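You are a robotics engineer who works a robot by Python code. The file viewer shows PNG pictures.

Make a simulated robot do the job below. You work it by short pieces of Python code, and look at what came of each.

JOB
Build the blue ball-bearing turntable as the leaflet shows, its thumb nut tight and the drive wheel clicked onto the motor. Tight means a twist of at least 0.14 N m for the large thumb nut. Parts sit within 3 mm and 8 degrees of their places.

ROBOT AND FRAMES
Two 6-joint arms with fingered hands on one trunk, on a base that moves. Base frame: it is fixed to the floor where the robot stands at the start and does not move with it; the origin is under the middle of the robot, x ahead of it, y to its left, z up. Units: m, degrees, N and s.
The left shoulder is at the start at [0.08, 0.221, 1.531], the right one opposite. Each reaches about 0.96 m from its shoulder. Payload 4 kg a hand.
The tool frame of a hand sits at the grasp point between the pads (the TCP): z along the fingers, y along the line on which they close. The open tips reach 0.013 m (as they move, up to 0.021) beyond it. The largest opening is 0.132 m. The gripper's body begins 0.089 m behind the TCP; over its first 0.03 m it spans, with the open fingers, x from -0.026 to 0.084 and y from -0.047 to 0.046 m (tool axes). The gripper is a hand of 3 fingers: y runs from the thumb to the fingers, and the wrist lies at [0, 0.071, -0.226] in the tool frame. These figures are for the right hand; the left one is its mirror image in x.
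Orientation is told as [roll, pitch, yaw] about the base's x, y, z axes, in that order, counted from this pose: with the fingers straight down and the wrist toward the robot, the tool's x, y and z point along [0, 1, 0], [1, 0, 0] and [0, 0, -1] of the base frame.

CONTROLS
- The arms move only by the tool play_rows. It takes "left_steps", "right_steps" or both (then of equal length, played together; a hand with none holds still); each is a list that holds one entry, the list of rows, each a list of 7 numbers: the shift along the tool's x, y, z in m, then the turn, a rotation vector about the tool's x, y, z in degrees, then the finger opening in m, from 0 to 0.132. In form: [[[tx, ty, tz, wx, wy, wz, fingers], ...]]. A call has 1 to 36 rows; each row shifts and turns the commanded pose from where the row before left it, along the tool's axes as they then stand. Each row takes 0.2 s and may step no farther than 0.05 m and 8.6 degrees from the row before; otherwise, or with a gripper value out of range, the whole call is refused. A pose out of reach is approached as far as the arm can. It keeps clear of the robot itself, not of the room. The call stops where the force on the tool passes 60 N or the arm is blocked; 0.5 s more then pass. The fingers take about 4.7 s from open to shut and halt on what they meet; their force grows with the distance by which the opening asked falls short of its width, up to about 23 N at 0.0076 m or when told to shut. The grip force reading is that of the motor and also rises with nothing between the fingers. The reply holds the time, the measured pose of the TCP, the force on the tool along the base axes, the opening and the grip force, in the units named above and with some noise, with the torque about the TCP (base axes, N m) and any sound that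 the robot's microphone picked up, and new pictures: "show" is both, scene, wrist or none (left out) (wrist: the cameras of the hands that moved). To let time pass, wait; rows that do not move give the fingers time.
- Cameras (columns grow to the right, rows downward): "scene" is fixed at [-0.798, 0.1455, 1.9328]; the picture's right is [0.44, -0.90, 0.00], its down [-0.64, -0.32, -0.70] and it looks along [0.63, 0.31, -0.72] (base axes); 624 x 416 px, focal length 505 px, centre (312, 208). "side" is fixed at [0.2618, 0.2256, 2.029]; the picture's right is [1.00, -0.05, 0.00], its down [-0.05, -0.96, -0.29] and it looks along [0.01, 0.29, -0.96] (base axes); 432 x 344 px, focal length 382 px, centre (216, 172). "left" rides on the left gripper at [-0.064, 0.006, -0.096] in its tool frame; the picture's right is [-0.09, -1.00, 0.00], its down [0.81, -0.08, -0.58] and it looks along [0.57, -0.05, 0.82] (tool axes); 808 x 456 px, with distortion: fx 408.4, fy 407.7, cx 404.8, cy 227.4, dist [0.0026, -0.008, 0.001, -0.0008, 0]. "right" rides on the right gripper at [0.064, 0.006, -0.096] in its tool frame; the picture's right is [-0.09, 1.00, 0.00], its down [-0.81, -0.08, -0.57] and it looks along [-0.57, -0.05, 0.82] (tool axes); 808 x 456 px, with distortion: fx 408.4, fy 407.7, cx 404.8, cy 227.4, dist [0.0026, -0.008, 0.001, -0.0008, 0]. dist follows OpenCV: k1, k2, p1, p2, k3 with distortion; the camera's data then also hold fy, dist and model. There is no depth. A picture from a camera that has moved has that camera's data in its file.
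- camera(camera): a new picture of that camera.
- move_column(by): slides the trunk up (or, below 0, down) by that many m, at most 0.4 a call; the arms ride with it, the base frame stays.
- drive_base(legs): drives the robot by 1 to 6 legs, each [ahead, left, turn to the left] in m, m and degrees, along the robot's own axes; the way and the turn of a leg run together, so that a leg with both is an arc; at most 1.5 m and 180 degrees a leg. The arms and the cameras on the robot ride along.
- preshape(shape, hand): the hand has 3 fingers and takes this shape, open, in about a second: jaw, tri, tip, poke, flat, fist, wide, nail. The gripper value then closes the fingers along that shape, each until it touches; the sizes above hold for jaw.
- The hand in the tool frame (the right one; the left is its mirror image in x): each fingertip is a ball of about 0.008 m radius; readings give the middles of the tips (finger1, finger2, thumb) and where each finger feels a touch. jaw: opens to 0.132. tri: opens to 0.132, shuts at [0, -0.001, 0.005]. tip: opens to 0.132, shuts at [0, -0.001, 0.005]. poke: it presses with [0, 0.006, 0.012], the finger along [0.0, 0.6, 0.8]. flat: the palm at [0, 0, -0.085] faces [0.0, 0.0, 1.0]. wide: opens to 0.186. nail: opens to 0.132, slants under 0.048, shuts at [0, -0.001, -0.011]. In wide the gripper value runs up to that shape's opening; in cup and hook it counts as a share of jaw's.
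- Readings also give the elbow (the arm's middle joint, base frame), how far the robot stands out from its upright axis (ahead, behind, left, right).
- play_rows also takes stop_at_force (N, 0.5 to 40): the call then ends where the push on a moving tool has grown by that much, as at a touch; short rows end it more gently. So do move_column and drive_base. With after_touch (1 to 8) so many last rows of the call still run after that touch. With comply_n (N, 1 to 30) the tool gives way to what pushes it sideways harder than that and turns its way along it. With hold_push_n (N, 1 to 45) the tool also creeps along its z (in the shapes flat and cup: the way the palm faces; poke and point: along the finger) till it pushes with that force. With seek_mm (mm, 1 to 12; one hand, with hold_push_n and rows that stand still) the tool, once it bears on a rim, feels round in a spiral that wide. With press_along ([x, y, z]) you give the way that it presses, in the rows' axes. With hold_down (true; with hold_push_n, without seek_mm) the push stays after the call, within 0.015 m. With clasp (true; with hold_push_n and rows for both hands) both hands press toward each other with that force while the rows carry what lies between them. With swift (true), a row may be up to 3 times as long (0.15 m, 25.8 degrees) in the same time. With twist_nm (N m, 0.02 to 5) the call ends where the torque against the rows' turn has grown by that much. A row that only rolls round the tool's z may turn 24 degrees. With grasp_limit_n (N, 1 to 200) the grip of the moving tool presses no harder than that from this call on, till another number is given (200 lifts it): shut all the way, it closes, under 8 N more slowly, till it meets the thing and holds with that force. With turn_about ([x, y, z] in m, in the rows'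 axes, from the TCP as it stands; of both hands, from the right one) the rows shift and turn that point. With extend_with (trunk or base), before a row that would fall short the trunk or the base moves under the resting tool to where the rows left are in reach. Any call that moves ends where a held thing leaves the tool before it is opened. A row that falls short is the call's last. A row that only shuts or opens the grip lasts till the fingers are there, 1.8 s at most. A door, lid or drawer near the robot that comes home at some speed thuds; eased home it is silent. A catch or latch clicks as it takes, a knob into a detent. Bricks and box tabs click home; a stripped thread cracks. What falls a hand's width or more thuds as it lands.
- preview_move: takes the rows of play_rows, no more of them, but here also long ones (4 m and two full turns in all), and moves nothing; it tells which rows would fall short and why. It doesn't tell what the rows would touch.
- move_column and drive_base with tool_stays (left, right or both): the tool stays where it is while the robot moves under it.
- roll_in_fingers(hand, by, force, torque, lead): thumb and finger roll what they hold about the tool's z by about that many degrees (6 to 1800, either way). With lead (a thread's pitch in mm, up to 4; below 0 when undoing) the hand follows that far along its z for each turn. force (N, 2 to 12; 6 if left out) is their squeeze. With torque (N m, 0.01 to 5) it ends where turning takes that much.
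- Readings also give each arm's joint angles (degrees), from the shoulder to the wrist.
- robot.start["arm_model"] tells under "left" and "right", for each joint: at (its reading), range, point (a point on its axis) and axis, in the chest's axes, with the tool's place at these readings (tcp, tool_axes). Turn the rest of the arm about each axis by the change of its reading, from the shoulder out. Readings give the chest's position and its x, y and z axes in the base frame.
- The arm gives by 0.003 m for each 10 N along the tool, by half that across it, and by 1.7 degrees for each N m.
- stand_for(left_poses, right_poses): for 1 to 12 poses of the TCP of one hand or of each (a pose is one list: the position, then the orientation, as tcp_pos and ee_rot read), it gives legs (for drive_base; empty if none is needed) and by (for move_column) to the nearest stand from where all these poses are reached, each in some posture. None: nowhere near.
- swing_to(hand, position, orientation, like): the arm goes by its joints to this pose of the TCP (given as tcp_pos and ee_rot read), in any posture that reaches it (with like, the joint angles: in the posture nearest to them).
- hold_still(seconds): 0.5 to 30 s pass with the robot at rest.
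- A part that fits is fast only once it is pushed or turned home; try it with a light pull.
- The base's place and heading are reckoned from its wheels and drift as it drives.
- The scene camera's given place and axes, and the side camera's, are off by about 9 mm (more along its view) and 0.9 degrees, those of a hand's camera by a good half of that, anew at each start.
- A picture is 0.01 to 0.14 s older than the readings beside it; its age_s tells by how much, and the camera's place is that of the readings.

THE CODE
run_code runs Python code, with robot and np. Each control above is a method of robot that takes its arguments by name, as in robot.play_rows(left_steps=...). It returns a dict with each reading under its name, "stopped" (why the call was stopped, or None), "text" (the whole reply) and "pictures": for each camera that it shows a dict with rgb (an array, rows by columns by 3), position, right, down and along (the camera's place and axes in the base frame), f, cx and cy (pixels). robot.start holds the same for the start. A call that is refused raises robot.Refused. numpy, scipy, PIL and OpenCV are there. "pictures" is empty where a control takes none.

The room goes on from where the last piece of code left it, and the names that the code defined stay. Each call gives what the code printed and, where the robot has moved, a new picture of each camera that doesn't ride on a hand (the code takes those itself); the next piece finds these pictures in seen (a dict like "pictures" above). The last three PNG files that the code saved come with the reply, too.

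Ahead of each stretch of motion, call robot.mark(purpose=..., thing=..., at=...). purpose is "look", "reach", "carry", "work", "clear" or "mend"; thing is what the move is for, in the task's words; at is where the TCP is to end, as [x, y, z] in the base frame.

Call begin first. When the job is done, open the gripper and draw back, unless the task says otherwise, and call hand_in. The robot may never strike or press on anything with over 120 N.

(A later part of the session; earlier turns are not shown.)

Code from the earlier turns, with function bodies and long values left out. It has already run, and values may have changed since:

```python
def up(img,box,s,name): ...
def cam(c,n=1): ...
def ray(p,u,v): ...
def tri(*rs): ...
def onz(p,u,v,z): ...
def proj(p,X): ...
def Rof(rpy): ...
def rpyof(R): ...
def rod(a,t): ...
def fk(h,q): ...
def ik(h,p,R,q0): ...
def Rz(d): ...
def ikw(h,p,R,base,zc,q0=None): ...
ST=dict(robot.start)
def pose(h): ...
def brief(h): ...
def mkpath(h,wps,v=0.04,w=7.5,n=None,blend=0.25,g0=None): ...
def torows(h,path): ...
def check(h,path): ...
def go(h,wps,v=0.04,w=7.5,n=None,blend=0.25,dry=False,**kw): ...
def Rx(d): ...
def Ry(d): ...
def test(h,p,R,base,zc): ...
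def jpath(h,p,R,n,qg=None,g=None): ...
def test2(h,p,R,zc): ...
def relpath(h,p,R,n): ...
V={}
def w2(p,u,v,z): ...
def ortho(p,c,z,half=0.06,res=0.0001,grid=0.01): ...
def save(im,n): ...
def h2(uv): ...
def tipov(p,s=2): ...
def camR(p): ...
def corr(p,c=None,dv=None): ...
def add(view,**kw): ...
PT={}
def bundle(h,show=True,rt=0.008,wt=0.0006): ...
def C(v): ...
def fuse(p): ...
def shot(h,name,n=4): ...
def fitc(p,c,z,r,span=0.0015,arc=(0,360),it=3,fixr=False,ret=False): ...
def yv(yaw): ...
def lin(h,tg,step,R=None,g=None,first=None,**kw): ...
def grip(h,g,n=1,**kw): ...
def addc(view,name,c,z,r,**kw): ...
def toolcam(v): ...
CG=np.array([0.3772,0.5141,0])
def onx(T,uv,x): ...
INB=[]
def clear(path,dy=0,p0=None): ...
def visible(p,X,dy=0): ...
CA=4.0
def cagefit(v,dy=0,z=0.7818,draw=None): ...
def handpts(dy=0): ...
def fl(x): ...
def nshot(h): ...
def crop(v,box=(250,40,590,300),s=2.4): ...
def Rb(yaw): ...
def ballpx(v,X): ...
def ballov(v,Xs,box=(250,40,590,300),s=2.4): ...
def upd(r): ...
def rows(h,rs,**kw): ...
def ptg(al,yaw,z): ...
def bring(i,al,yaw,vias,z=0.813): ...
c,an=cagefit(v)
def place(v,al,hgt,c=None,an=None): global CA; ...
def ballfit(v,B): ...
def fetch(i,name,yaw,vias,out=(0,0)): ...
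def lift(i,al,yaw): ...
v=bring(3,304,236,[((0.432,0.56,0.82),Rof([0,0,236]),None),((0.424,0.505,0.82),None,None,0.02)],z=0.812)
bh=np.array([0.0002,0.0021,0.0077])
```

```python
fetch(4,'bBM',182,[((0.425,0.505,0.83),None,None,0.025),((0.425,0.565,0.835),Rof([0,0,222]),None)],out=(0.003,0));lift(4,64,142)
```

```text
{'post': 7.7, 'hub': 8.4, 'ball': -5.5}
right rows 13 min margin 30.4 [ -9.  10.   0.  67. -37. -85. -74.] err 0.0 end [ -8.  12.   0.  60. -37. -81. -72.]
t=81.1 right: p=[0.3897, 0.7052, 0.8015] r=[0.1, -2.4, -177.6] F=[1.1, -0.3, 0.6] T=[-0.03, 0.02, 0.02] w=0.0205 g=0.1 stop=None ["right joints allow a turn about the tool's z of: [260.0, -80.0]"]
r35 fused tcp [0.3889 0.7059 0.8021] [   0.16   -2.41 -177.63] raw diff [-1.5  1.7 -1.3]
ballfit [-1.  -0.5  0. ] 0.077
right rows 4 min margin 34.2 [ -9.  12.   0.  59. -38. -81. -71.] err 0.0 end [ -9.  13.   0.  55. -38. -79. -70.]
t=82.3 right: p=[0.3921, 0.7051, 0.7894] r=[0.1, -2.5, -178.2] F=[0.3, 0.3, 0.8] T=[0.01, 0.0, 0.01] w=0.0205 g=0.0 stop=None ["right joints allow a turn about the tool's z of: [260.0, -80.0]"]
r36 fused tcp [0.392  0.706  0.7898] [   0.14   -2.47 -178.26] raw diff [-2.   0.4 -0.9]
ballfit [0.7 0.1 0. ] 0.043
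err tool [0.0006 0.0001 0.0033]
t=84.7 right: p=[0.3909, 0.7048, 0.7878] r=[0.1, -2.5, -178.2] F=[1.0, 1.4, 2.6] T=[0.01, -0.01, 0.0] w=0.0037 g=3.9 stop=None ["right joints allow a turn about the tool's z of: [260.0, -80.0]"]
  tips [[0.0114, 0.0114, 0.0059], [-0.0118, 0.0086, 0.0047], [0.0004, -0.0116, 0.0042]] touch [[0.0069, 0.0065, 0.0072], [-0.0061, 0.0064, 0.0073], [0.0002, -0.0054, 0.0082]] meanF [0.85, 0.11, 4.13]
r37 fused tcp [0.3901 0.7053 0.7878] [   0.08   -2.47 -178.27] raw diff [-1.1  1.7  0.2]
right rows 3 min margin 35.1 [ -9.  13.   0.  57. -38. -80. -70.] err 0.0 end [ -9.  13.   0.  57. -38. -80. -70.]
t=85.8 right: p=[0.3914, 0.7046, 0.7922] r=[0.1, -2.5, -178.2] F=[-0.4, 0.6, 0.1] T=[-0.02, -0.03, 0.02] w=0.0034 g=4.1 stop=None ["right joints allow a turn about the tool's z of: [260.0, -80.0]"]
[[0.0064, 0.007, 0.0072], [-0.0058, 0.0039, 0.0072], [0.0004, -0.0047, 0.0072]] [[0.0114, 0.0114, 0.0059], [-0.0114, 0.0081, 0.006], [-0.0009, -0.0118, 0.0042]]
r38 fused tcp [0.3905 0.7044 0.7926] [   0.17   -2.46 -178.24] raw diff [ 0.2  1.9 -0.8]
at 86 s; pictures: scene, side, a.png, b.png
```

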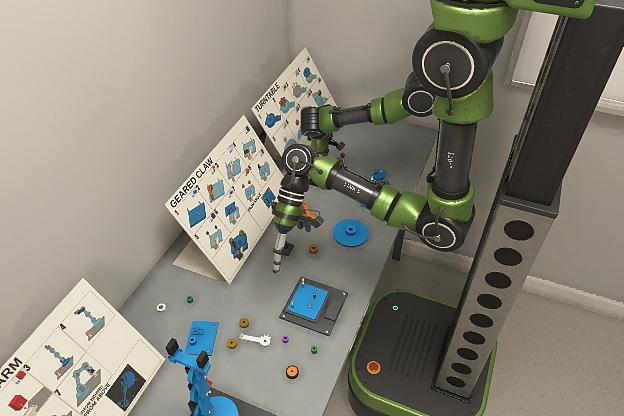

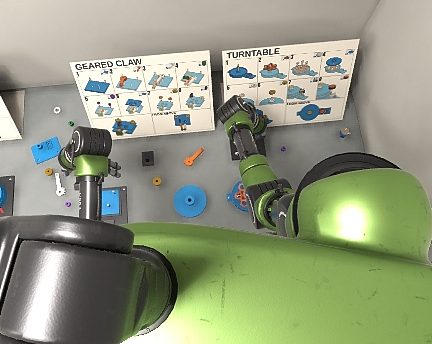

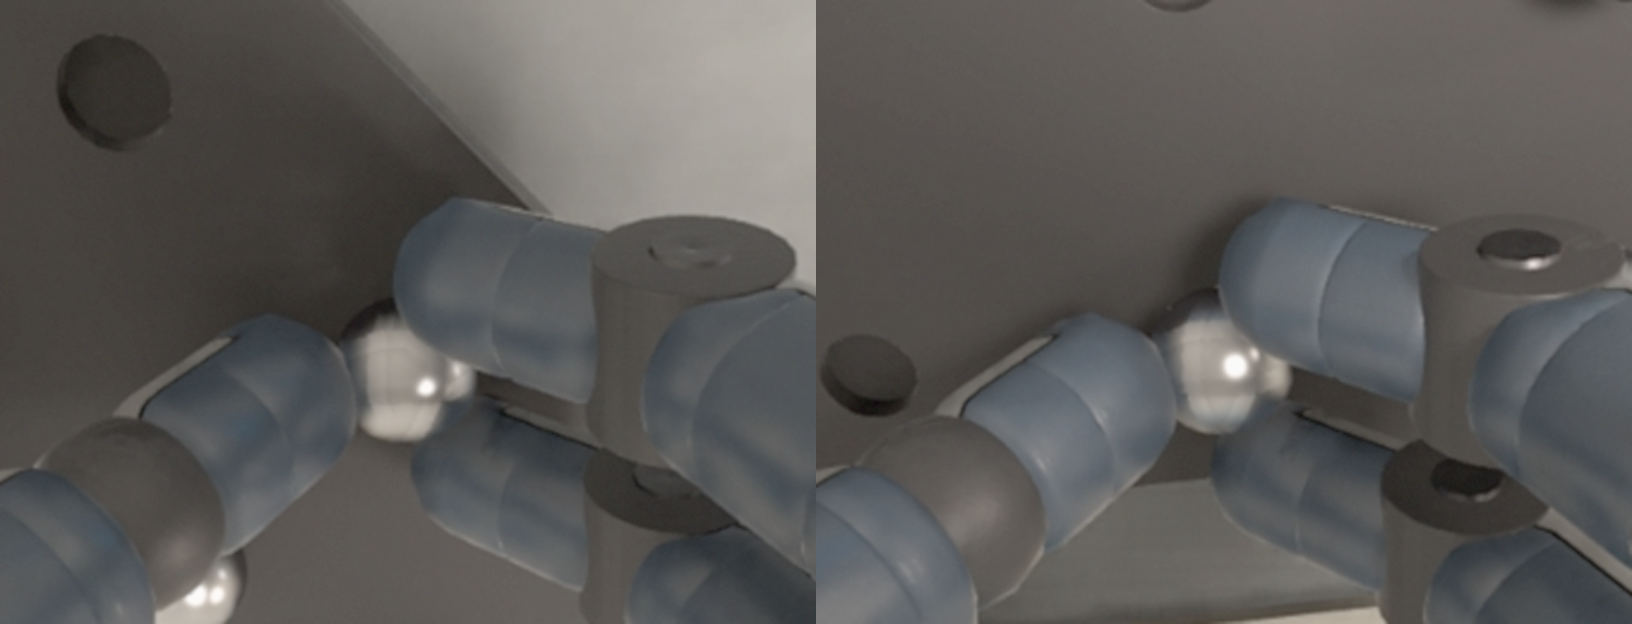

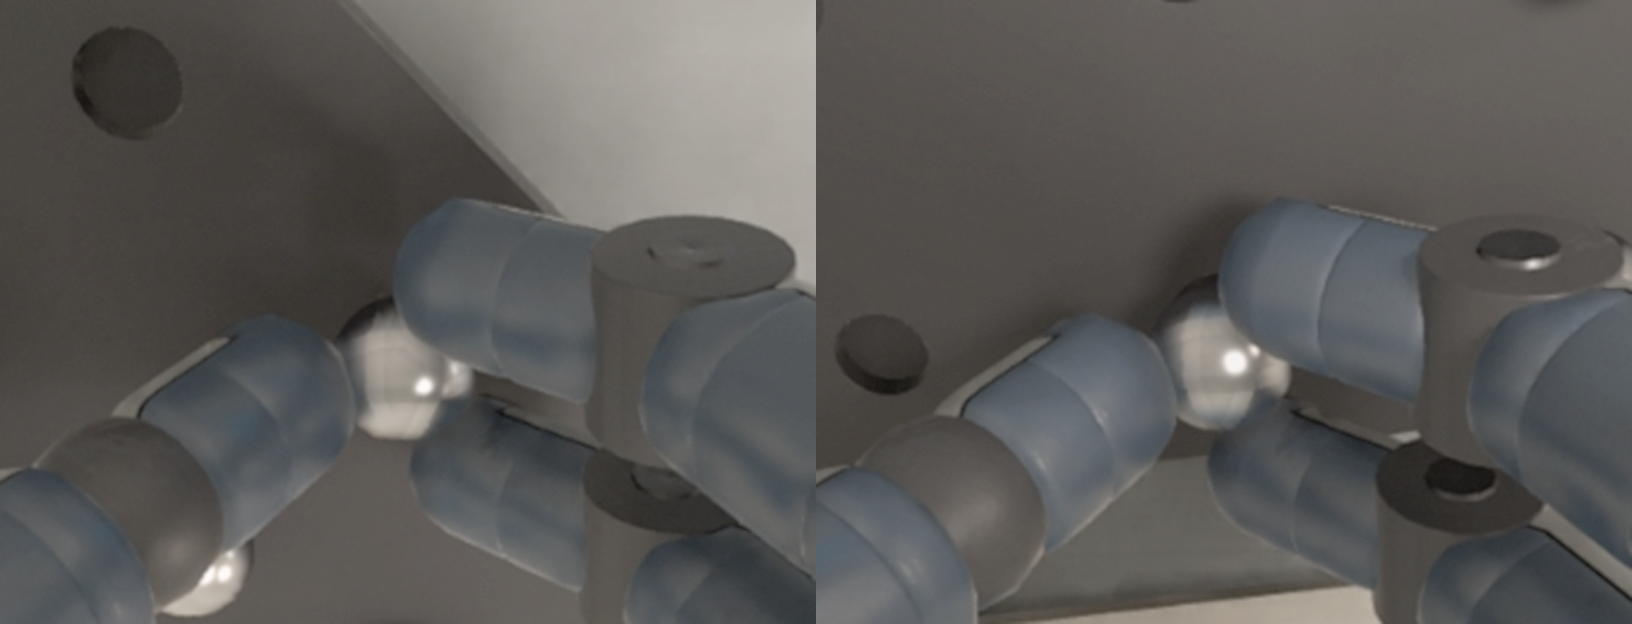

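```python
r=upd(robot.hold_still(seconds=1.5));brief('right');print(ST.get('right_touch'),ST['right_fingertips'])
v=nshot('right');bx=(370,145,470,245);save(np.hstack([crop(k,bx,5) for k in('r37','r38',v)]),'a.png');save(np.hstack([crop(k,bx,5) for k in('r30','r31','r33')]),'b.png')
```

```text
t=87.3 right: p=[0.3915, 0.7047, 0.7922] r=[0.1, -2.5, -178.2] F=[-0.8, -0.6, -0.7] T=[-0.02, 0.02, -0.04] w=0.0034 g=4.1 stop=None []
[[0.0064, 0.0073, 0.0067], [-0.0056, 0.0048, 0.0082], [0.0005, -0.0041, 0.0072]] [[0.0114, 0.0114, 0.0059], [-0.0114, 0.0081, 0.006], [-0.0009, -0.0118, 0.0042]]
r39 fused tcp [0.3906 0.7045 0.7927] [   0.17   -2.46 -178.25] raw diff [ 0.2  2.1 -0.9]
at 87 s; pictures: scene, side, a.png, b.png
```

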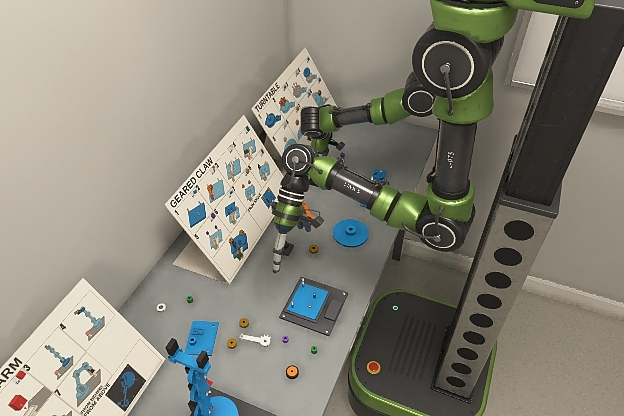

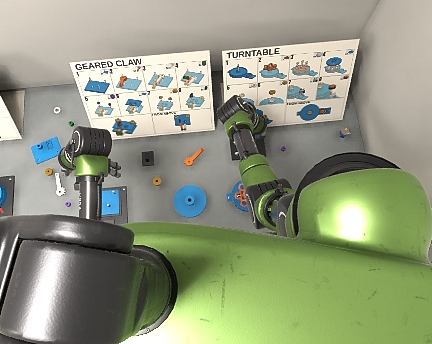

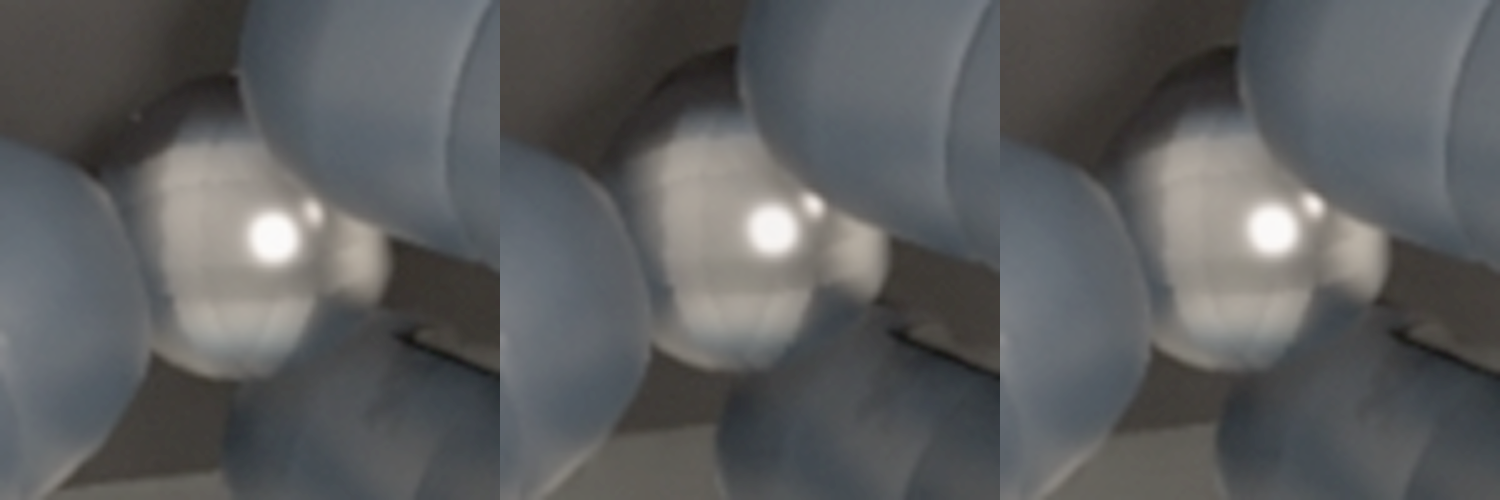

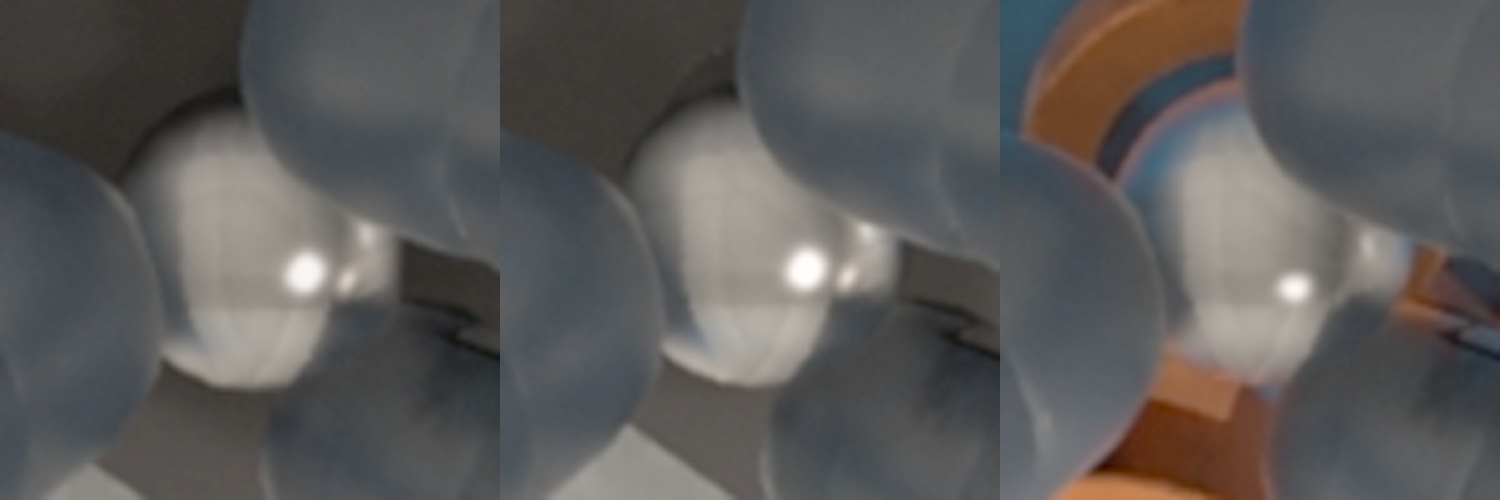

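```python
v=bring(4,64,140,[((0.394,0.585,0.816),Rof([0,0,145]),None)],z=0.811)
bh=np.array([0.0009,0.0015,0.0079]);place(v,64,0.016)
```

```text
{'post': 12.4, 'hub': 10.8, 'ball': 14.1}
right rows 12 min margin 6.2 [ -11.   -7.    0.   83.  -24. -109.  -37.] err 0.0 end [ -11.   -7.    0.   83.  -24. -109.  -37.]
t=90.1 right: p=[0.3949, 0.5427, 0.809] r=[-0.3, -0.4, 140.2] F=[-0.3, 0.0, 0.3] T=[0.0, 0.0, 0.02] w=0.0034 g=4.4 stop=None ["right joints allow a turn about the tool's z of: [30.0, -130.0]"]
r40 fused tcp [0.3943 0.5435 0.8091] [ -0.3   -0.24 140.26] raw diff [-0.5  2.1 -0.1]
cage [0.3773 0.5132] 0.7809 ang 2.9 n 69 med 0.38
move [-0.0007 -0.0021 -0.0122]
right rows 4 min margin 7.3 [ -11.   -7.    0.   83.  -24. -108.  -37.] err 0.0 end [ -11.   -7.    0.   80.  -23. -106.  -36.]
t=91.4 right: p=[0.3941, 0.5392, 0.7985] r=[-0.3, -0.3, 140.2] F=[0.1, 0.3, 0.7] T=[0.0, 0.03, 0.0] w=0.0034 g=4.5 stop=None ["right joints allow a turn about the tool's z of: [210.0, -120.0]"]
r41 fused tcp [0.393  0.5403 0.7982] [ -0.25  -0.23 140.23] raw diff [-0.3  3.1  0.6]
cage [0.3769 0.5129] 0.7823 ang 2.9 n 53 med 0.36
err [ 0.0002  0.0008 -0.008 ]
t=92.6 right: p=[0.3942, 0.5392, 0.7986] r=[-0.3, -0.4, 140.2] F=[0.5, -0.2, 0.5] T=[0.01, -0.02, -0.03] w=0.0122 g=0.1 stop=None ["right joints allow a turn about the tool's z of: [220.0, -120.0]"]
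  tips [[0.012, 0.0152, 0.0059], [-0.0118, 0.0152, 0.0063], [0.0002, -0.0161, 0.004]] touch None meanF None
r42 fused tcp [0.3931 0.5402 0.7982] [ -0.25  -0.29 140.23] raw diff [-0.2  3.2  0.7]
at 93 s; pictures: scene, side, b.png, a.png
```

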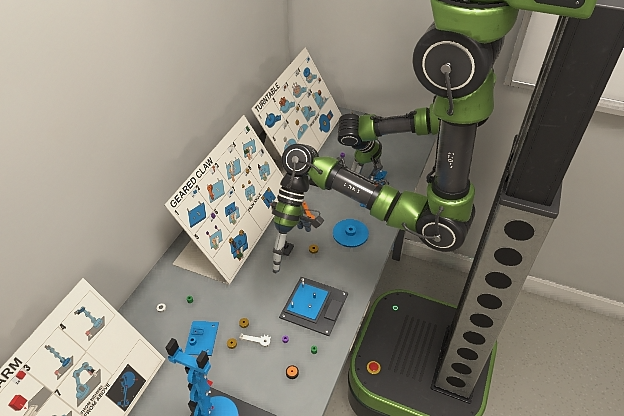

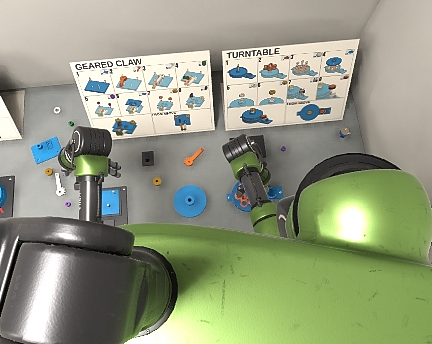

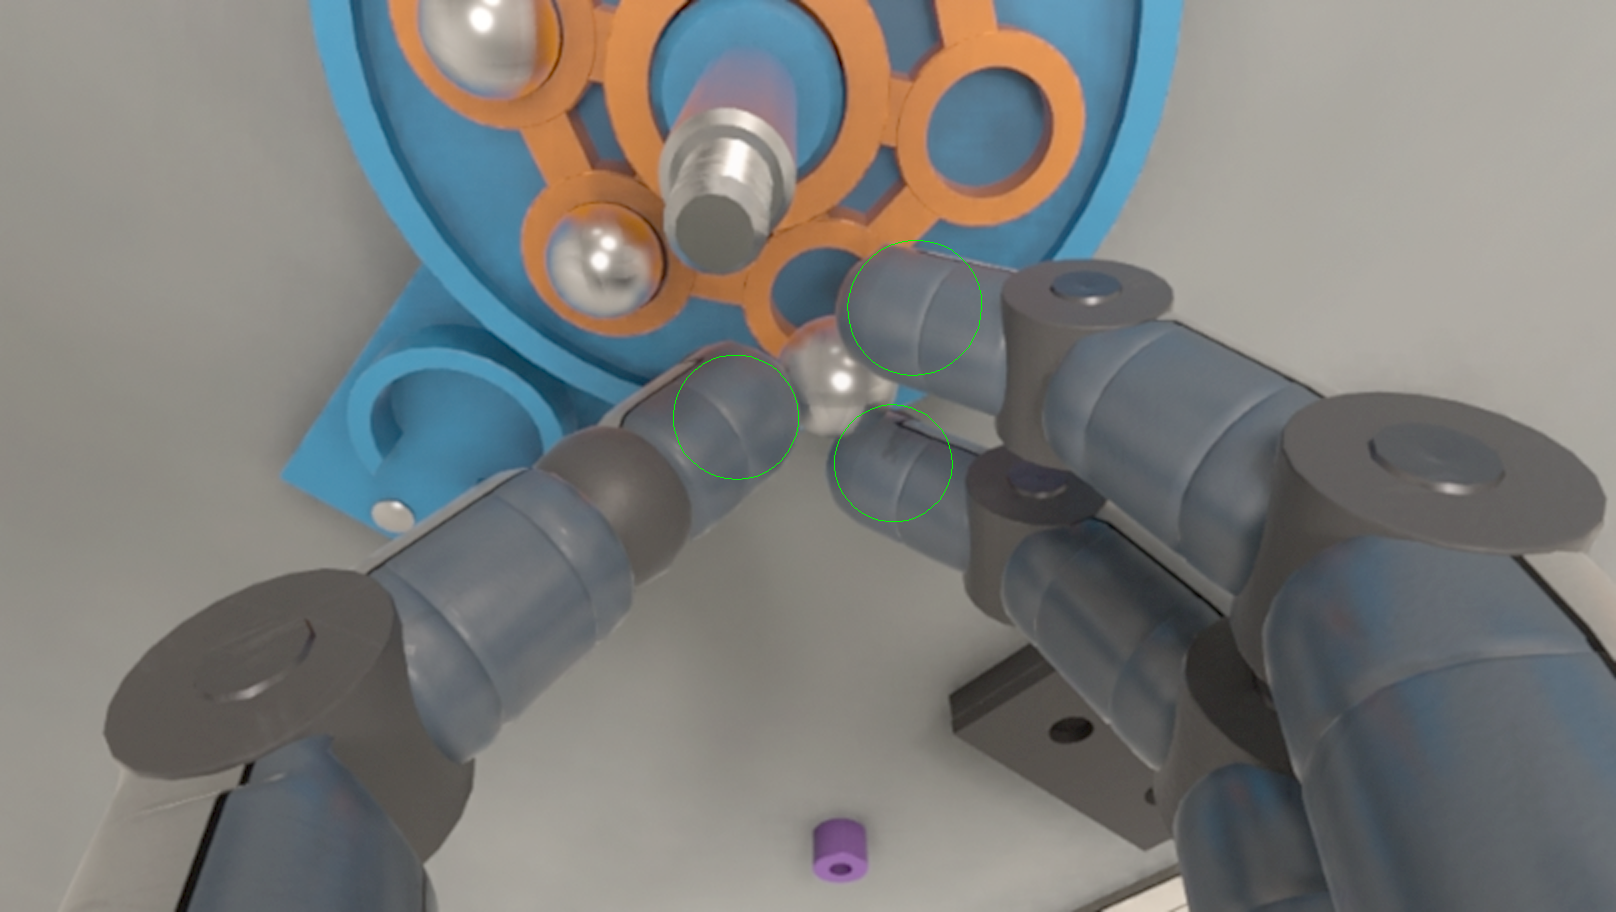

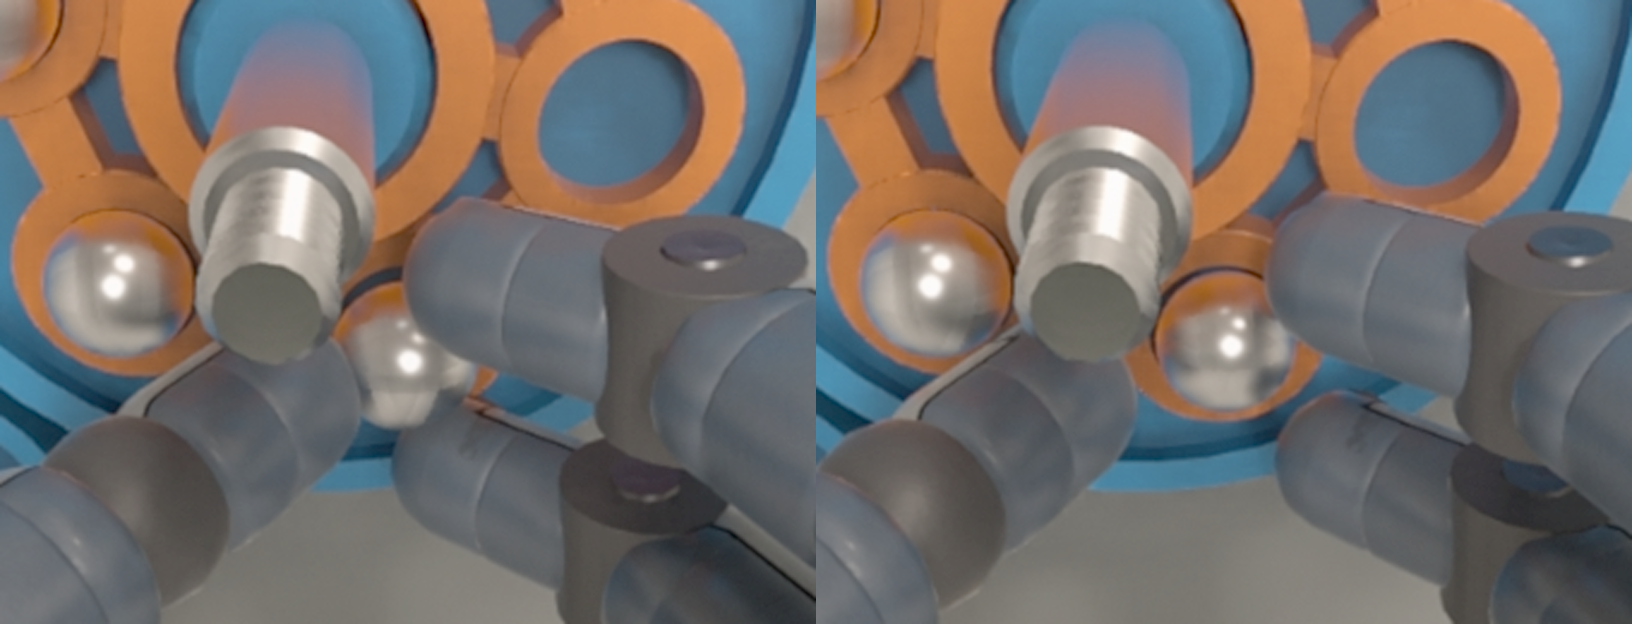

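```python
def fetch(i,name,yaw,vias,out=(0,0)):
    B=PT['right',name].copy();B[2]=0.7800;off=Rb(yaw)@np.array([0.0,0.002,0.0070]);tg=B-off;p,_=pose('right')
    wps=[(p+[out[0],out[1],0.016],None,None,0.012)]+vias+[(tg+[0,-0.006,0.04],Rb(yaw),0.021),(tg+[0,0,0.016],None,None,0.016)]
    cl=clear(mkpath('right',wps,v=0.035),.006);print(cl);assert cl['post']>3
    robot.mark(purpose='reach',thing=f'steel ball {i}',at=fl(tg))
    go('right',wps,v=0.035);v0=nshot('right');tg=ballfit(v0,B)-off
    r=go('right',[(tg+[0,0,0.009],Rb(yaw),None),(tg+[0,0,0.0018],None,None)],v=0.006);v1=nshot('right');t,R=pose('right');e=R.T@(ballfit(v1,B)-off-t);print('err tool',e)
    assert np.linalg.norm(e[:2])<0.003
    r=rows('right',[[e[0],e[1]*.8,max(e[2],0)+0.0003,0,0,0,0.021]]+[[0,0,0,0,0,0,0.021]]*2+[[0,0,0,0,0,0,0.0]]*4,hold_push_n=3,grasp_limit_n=4)
    v2=nshot('right');save(np.hstack([crop('r23'),crop(v2)]),'a.png')
    assert r.get('right_touch') and all(x is not None for x in r['right_touch']) and 0.0025<r['right_gripper_width']<0.011
fetch(5,'bBL',192,[((0.385,0.60,0.83),Rof([0,0,158]),None)],out=(0.001,0.003));lift(5,124,192)
```

```text
{'post': 15.9, 'hub': 7.4, 'ball': -4.2}
right rows 12 min margin 6.6 [ -11.   -7.    0.   83.  -24. -108.  -38.] err 0.0 end [-14.  12.   0.  60. -38. -79. -75.]
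t=95.5 right: p=[0.351, 0.7036, 0.8026] r=[0.1, -2.5, -168.3] F=[0.2, 0.7, -0.7] T=[0.01, 0.02, -0.03] w=0.0179 g=0.0 stop=None ["right joints allow a turn about the tool's z of: [270.0, -80.0]"]
r43 fused tcp [0.3506 0.7038 0.8033] [   0.13   -2.53 -168.3 ] raw diff [-0.5  0.7 -1.4]
ballfit [-0.1 -0.4  0. ] 0.049
right rows 4 min margin 36.5 [-14.  12.   0.  60. -38. -79. -75.] err 0.0 end [-14.  13.   0.  57. -39. -76. -73.]
t=96.5 right: p=[0.3521, 0.7025, 0.7878] r=[0.0, -2.1, -167.7] F=[-0.1, -0.7, 0.0] T=[0.02, -0.02, -0.03] w=0.0185 g=0.1 stop=None ["right joints allow a turn about the tool's z of: [270.0, -80.0]"]
r44 fused tcp [0.3511 0.7031 0.788 ] [   0.06   -2.1  -167.8 ] raw diff [-1.7  1.8 -0.5]
ballfit [-0.   0.1  0. ] 0.082
err tool [-0.0005 -0.      0.0011]
t=98.9 right: p=[0.35, 0.7028, 0.7879] r=[0.0, -2.1, -167.7] F=[2.4, 1.1, 4.1] T=[-0.01, -0.05, -0.03] w=0.0053 g=4.2 stop=None ["right joints allow a turn about the tool's z of: [270.0, -80.0]"]
  tips [[0.0125, 0.0119, 0.0044], [-0.0112, 0.01, 0.0049], [-0.0002, -0.0113, 0.004]] touch [[0.0064, 0.0076, 0.0071], [-0.0058, 0.0074, 0.0067], [0.0003, -0.0073, 0.0098]] meanF [0.91, -0.09, 2.81]
r45 fused tcp [0.3505 0.7035 0.7878] [  -0.03   -2.06 -167.76] raw diff [-1.1 -1.2  0.1]
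right rows 3 min margin 37.8 [-14.  12.   0.  58. -39. -77. -74.] err 0.0 end [-14.  12.   0.  58. -39. -77. -74.]
t=100.0 right: p=[0.3513, 0.703, 0.7922] r=[0.0, -2.2, -167.9] F=[-0.2, -0.3, -0.2] T=[0.0, -0.03, 0.01] w=0.0047 g=3.7 stop=None ["right joints allow a turn about the tool's z of: [270.0, -80.0]"]
[[0.0053, 0.0081, 0.0074], [-0.0053, 0.0073, 0.0077], [0.0003, -0.0042, 0.0072]] [[0.0125, 0.0119, 0.0044], [-0.0112, 0.01, 0.0049], [-0.0002, -0.0113, 0.004]]
r46 fused tcp [0.3507 0.7031 0.7917] [   0.06   -2.14 -167.91] raw diff [-0.6  1.1  1. ]
at 100 s; pictures: scene, side, a.png, b.png
```

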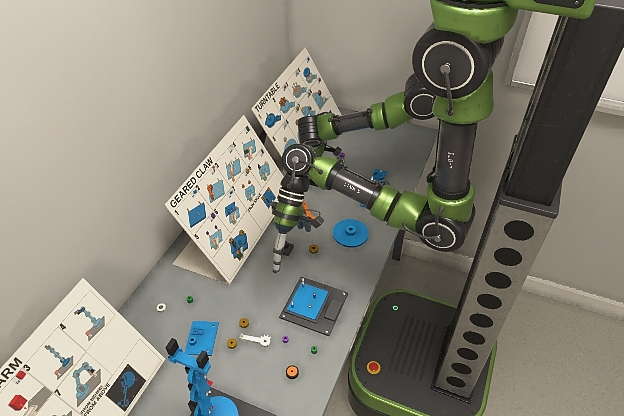

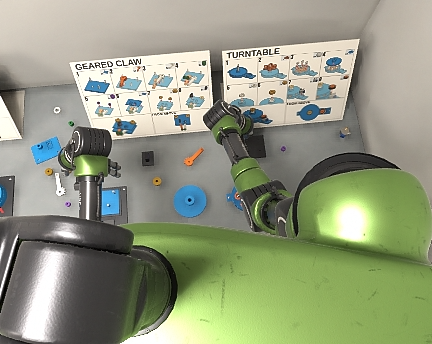

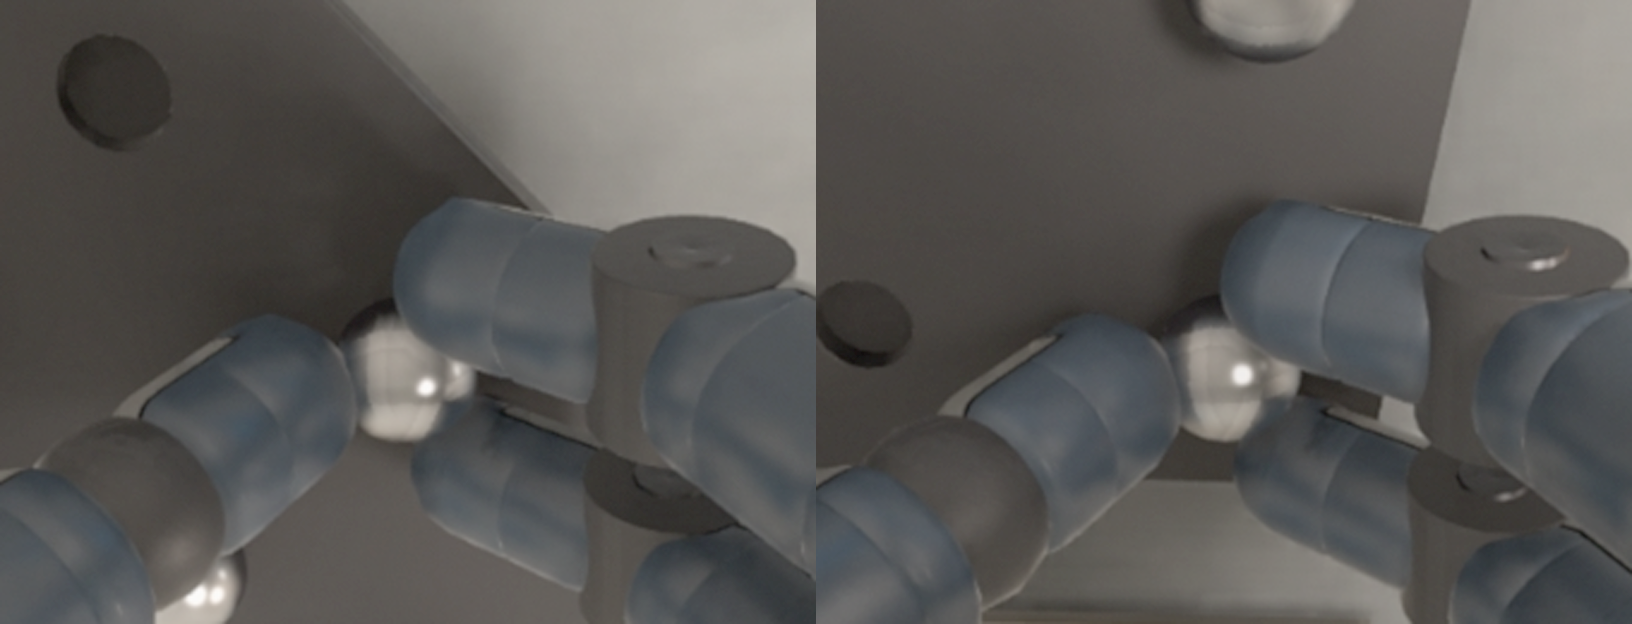

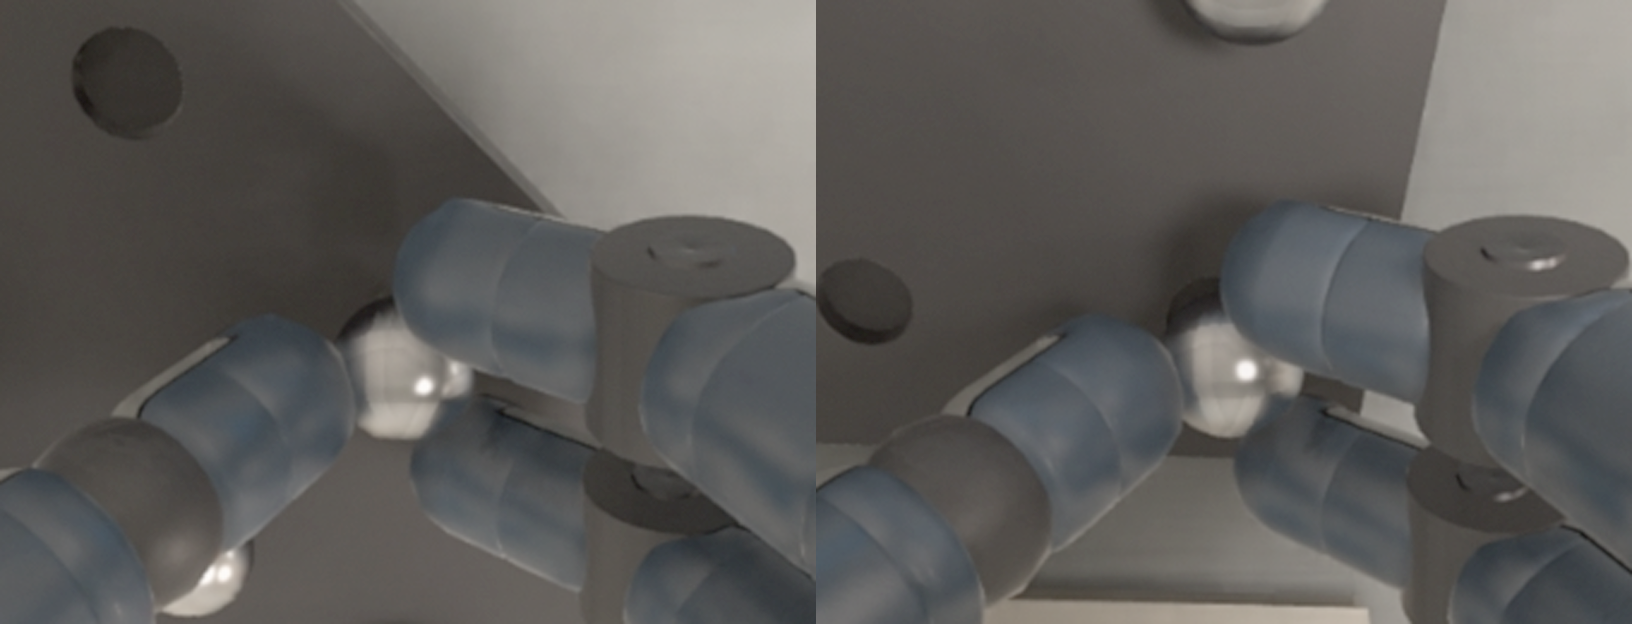

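```python
v=bring(5,124,191,[((0.358,0.585,0.818),Rof([0,0,191]),None)],z=0.812)
bh=np.array([0.0001,0.0023,0.0079]);place(v,124,0.0165)
```

```text
{'post': 14.9, 'hub': 12.9, 'ball': 12.7}
right rows 11 min margin 26.2 [-24. -13.   0.  89. -38. -89. -69.] err 0.0 end [-24. -13.   0.  89. -38. -89. -69.]
t=102.6 right: p=[0.3618, 0.5401, 0.8115] r=[0.1, -0.3, -168.8] F=[0.0, -0.1, -0.6] T=[0.0, 0.0, -0.01] w=0.0047 g=3.6 stop=None ["right joints allow a turn about the tool's z of: [70.0, -80.0]"]
r47 fused tcp [0.3606 0.5404 0.8115] [   0.01   -0.29 -168.78] raw diff [-0.9  2.2  0.1]
cage [0.3772 0.5136] 0.7828 ang 3.0 n 67 med 0.31
move [ 0.0015  0.0006 -0.0122]
right rows 4 min margin 26.9 [-23. -13.   0.  89. -38. -88. -70.] err 0.0 end [-23. -13.   0.  86. -38. -87. -69.]
t=103.8 right: p=[0.3636, 0.5409, 0.8003] r=[0.0, -0.4, -168.8] F=[0.3, -0.2, 0.5] T=[0.02, -0.02, -0.01] w=0.0047 g=3.9 stop=None ["right joints allow a turn about the tool's z of: [260.0, -80.0]"]
r48 fused tcp [0.3625 0.5414 0.8   ] [  -0.02   -0.33 -168.84] raw diff [-1.3  2.1  0.7]
cage [0.3775 0.5137] 0.7823 ang 2.9 n 58 med 0.43
err [-0.0001 -0.0003 -0.0098]
t=104.9 right: p=[0.3635, 0.5423, 0.7995] r=[0.0, -0.4, -168.8] F=[0.5, 0.3, 0.0] T=[-0.01, 0.01, 0.0] w=0.0126 g=0.0 stop=None ["right joints allow a turn about the tool's z of: [260.0, -80.0]"]
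  tips [[0.0123, 0.0147, 0.0051], [-0.0121, 0.0154, 0.0065], [0.0006, -0.0153, 0.0048]] touch None meanF None
r49 fused tcp [0.3632 0.542  0.7986] [   0.03   -0.36 -168.85] raw diff [0.3 0.9 1.7]
at 105 s; pictures: scene, side, b.png, a.png
```

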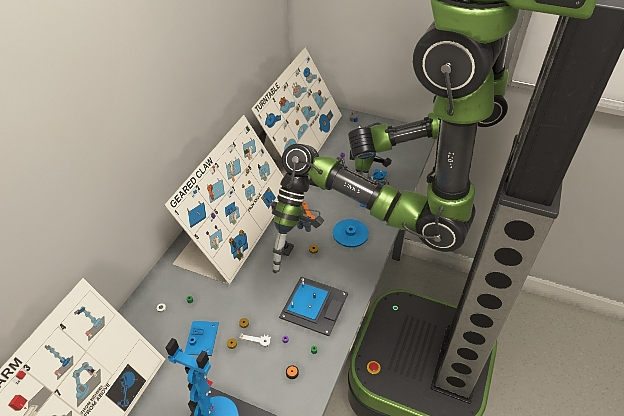

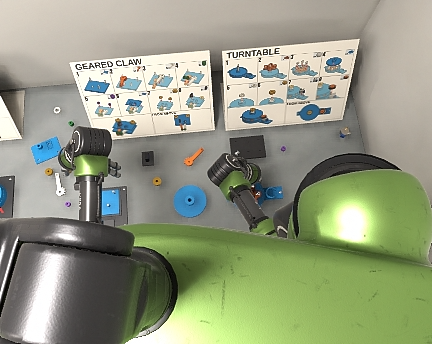

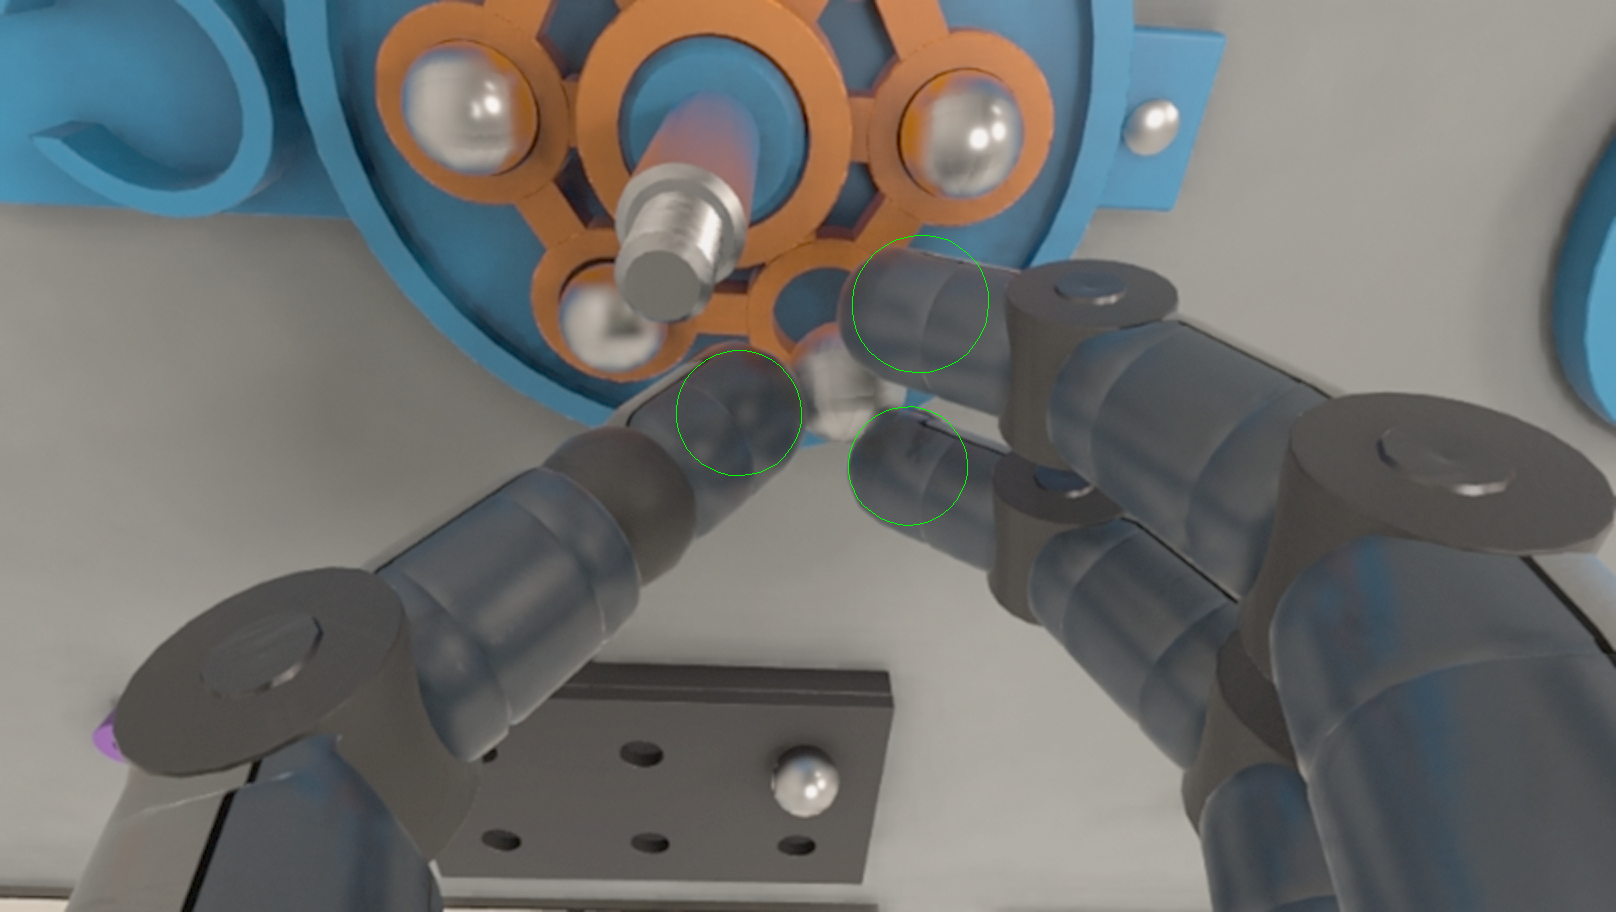

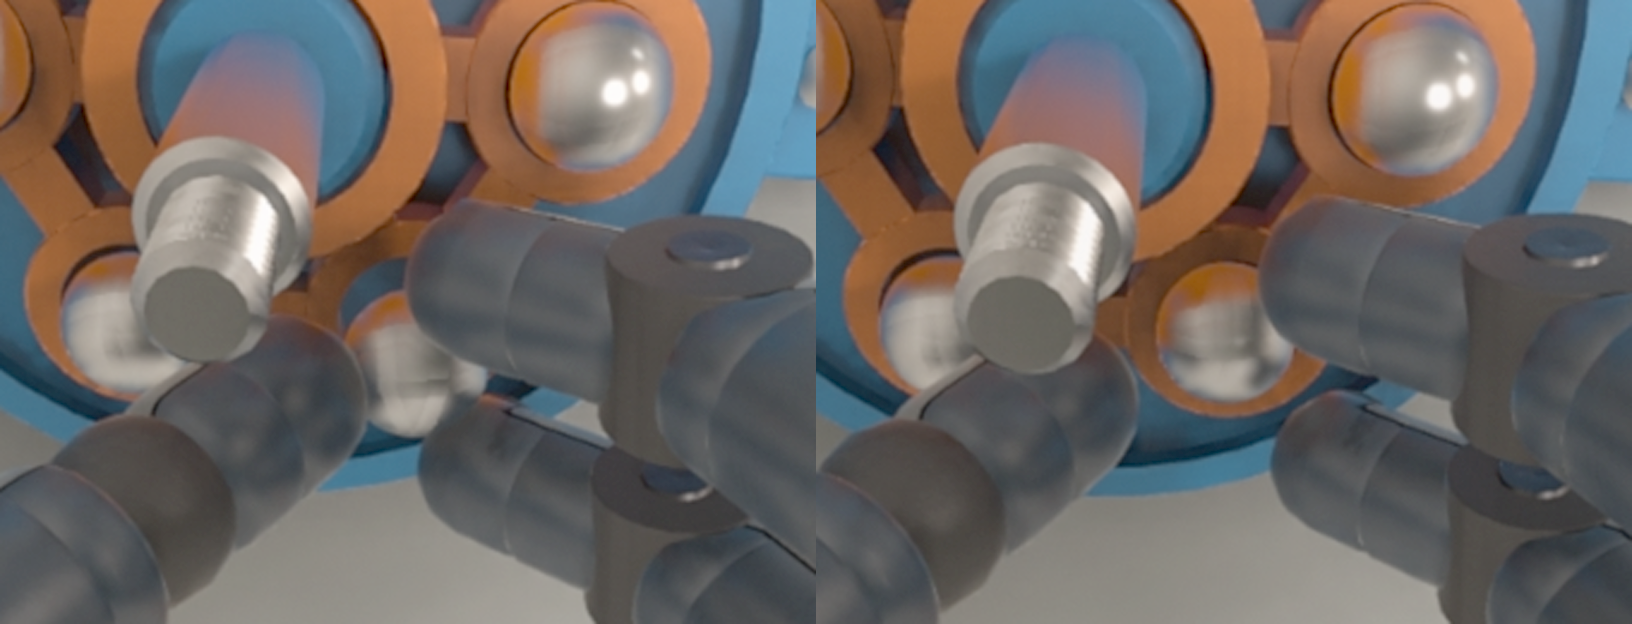

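```python
fetch(6,'bFL',191,[((0.357,0.60,0.828),None,None)],out=(0,0.003));lift(6,244,178)
```

```text
{'post': 18.4, 'hub': 8.8, 'ball': -3.5}
right rows 8 min margin 26.4 [-21.  -9.   0.  87. -39. -89. -73.] err 0.0 end [-15.   5.   0.  69. -38. -82. -75.]
t=107.0 right: p=[0.3519, 0.6625, 0.8031] r=[-0.2, -2.3, -169.2] F=[-0.2, 0.7, -0.4] T=[-0.01, 0.01, 0.02] w=0.0201 g=0.1 stop=None ["right joints allow a turn about the tool's z of: [270.0, -80.0]"]
r50 fused tcp [0.3513 0.6626 0.8027] [  -0.16   -2.27 -169.2 ] raw diff [-0.5  1.2  0.9]
ballfit [-0.2 -0.1  0. ] 0.092
right rows 4 min margin 33.4 [-16.   5.   0.  69. -38. -82. -74.] err 0.0 end [-16.   6.   0.  65. -38. -80. -73.]
t=108.2 right: p=[0.3547, 0.6627, 0.7895] r=[0.0, -2.8, -168.8] F=[-0.5, 0.3, 0.2] T=[-0.02, 0.02, 0.02] w=0.0201 g=0.1 stop=None ["right joints allow a turn about the tool's z of: [270.0, -80.0]"]
r51 fused tcp [0.3542 0.6631 0.7895] [   0.01   -2.76 -168.81] raw diff [-0.9  1.   0.1]
ballfit [ 0.6 -1.   0. ] 0.052
err tool [0.0008 0.0008 0.0026]
t=110.6 right: p=[0.3534, 0.6611, 0.7866] r=[-0.1, -2.7, -168.8] F=[0.1, 0.3, 2.5] T=[-0.04, -0.01, 0.0] w=0.0045 g=4.2 stop=None ["right joints allow a turn about the tool's z of: [270.0, -80.0]"]
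  tips [[0.0116, 0.0094, 0.0048], [-0.0114, 0.0106, 0.0056], [-0.0006, -0.0121, 0.0041]] touch [[0.0063, 0.0056, 0.0073], [-0.0071, 0.007, 0.0069], [0.0, -0.0075, 0.0078]] meanF [0.28, 0.29, 3.19]
r52 fused tcp [0.3532 0.6619 0.787 ] [  -0.01   -2.7  -168.78] raw diff [-1.9  0.1 -0.8]
right rows 3 min margin 34.9 [-15.   5.   0.  67. -38. -80. -74.] err 0.0 end [-15.   5.   0.  67. -38. -80. -74.]
t=111.6 right: p=[0.354, 0.6606, 0.7909] r=[0.0, -2.8, -168.7] F=[-1.1, -0.1, 0.6] T=[0.03, -0.01, -0.01] w=0.0045 g=3.9 stop=None ["right joints allow a turn about the tool's z of: [270.0, -80.0]"]
[[0.0059, 0.0055, 0.0065], [-0.0071, 0.0071, 0.0087], [0.0001, -0.0051, 0.0064]] [[0.0128, 0.0078, 0.0039], [-0.0114, 0.0106, 0.0056], [-0.0006, -0.0121, 0.0041]]
r53 fused tcp [0.3535 0.6609 0.7911] [  -0.     -2.74 -168.71] raw diff [-0.8  0.9 -0.3]
at 112 s; pictures: scene, side, a.png, b.png
```

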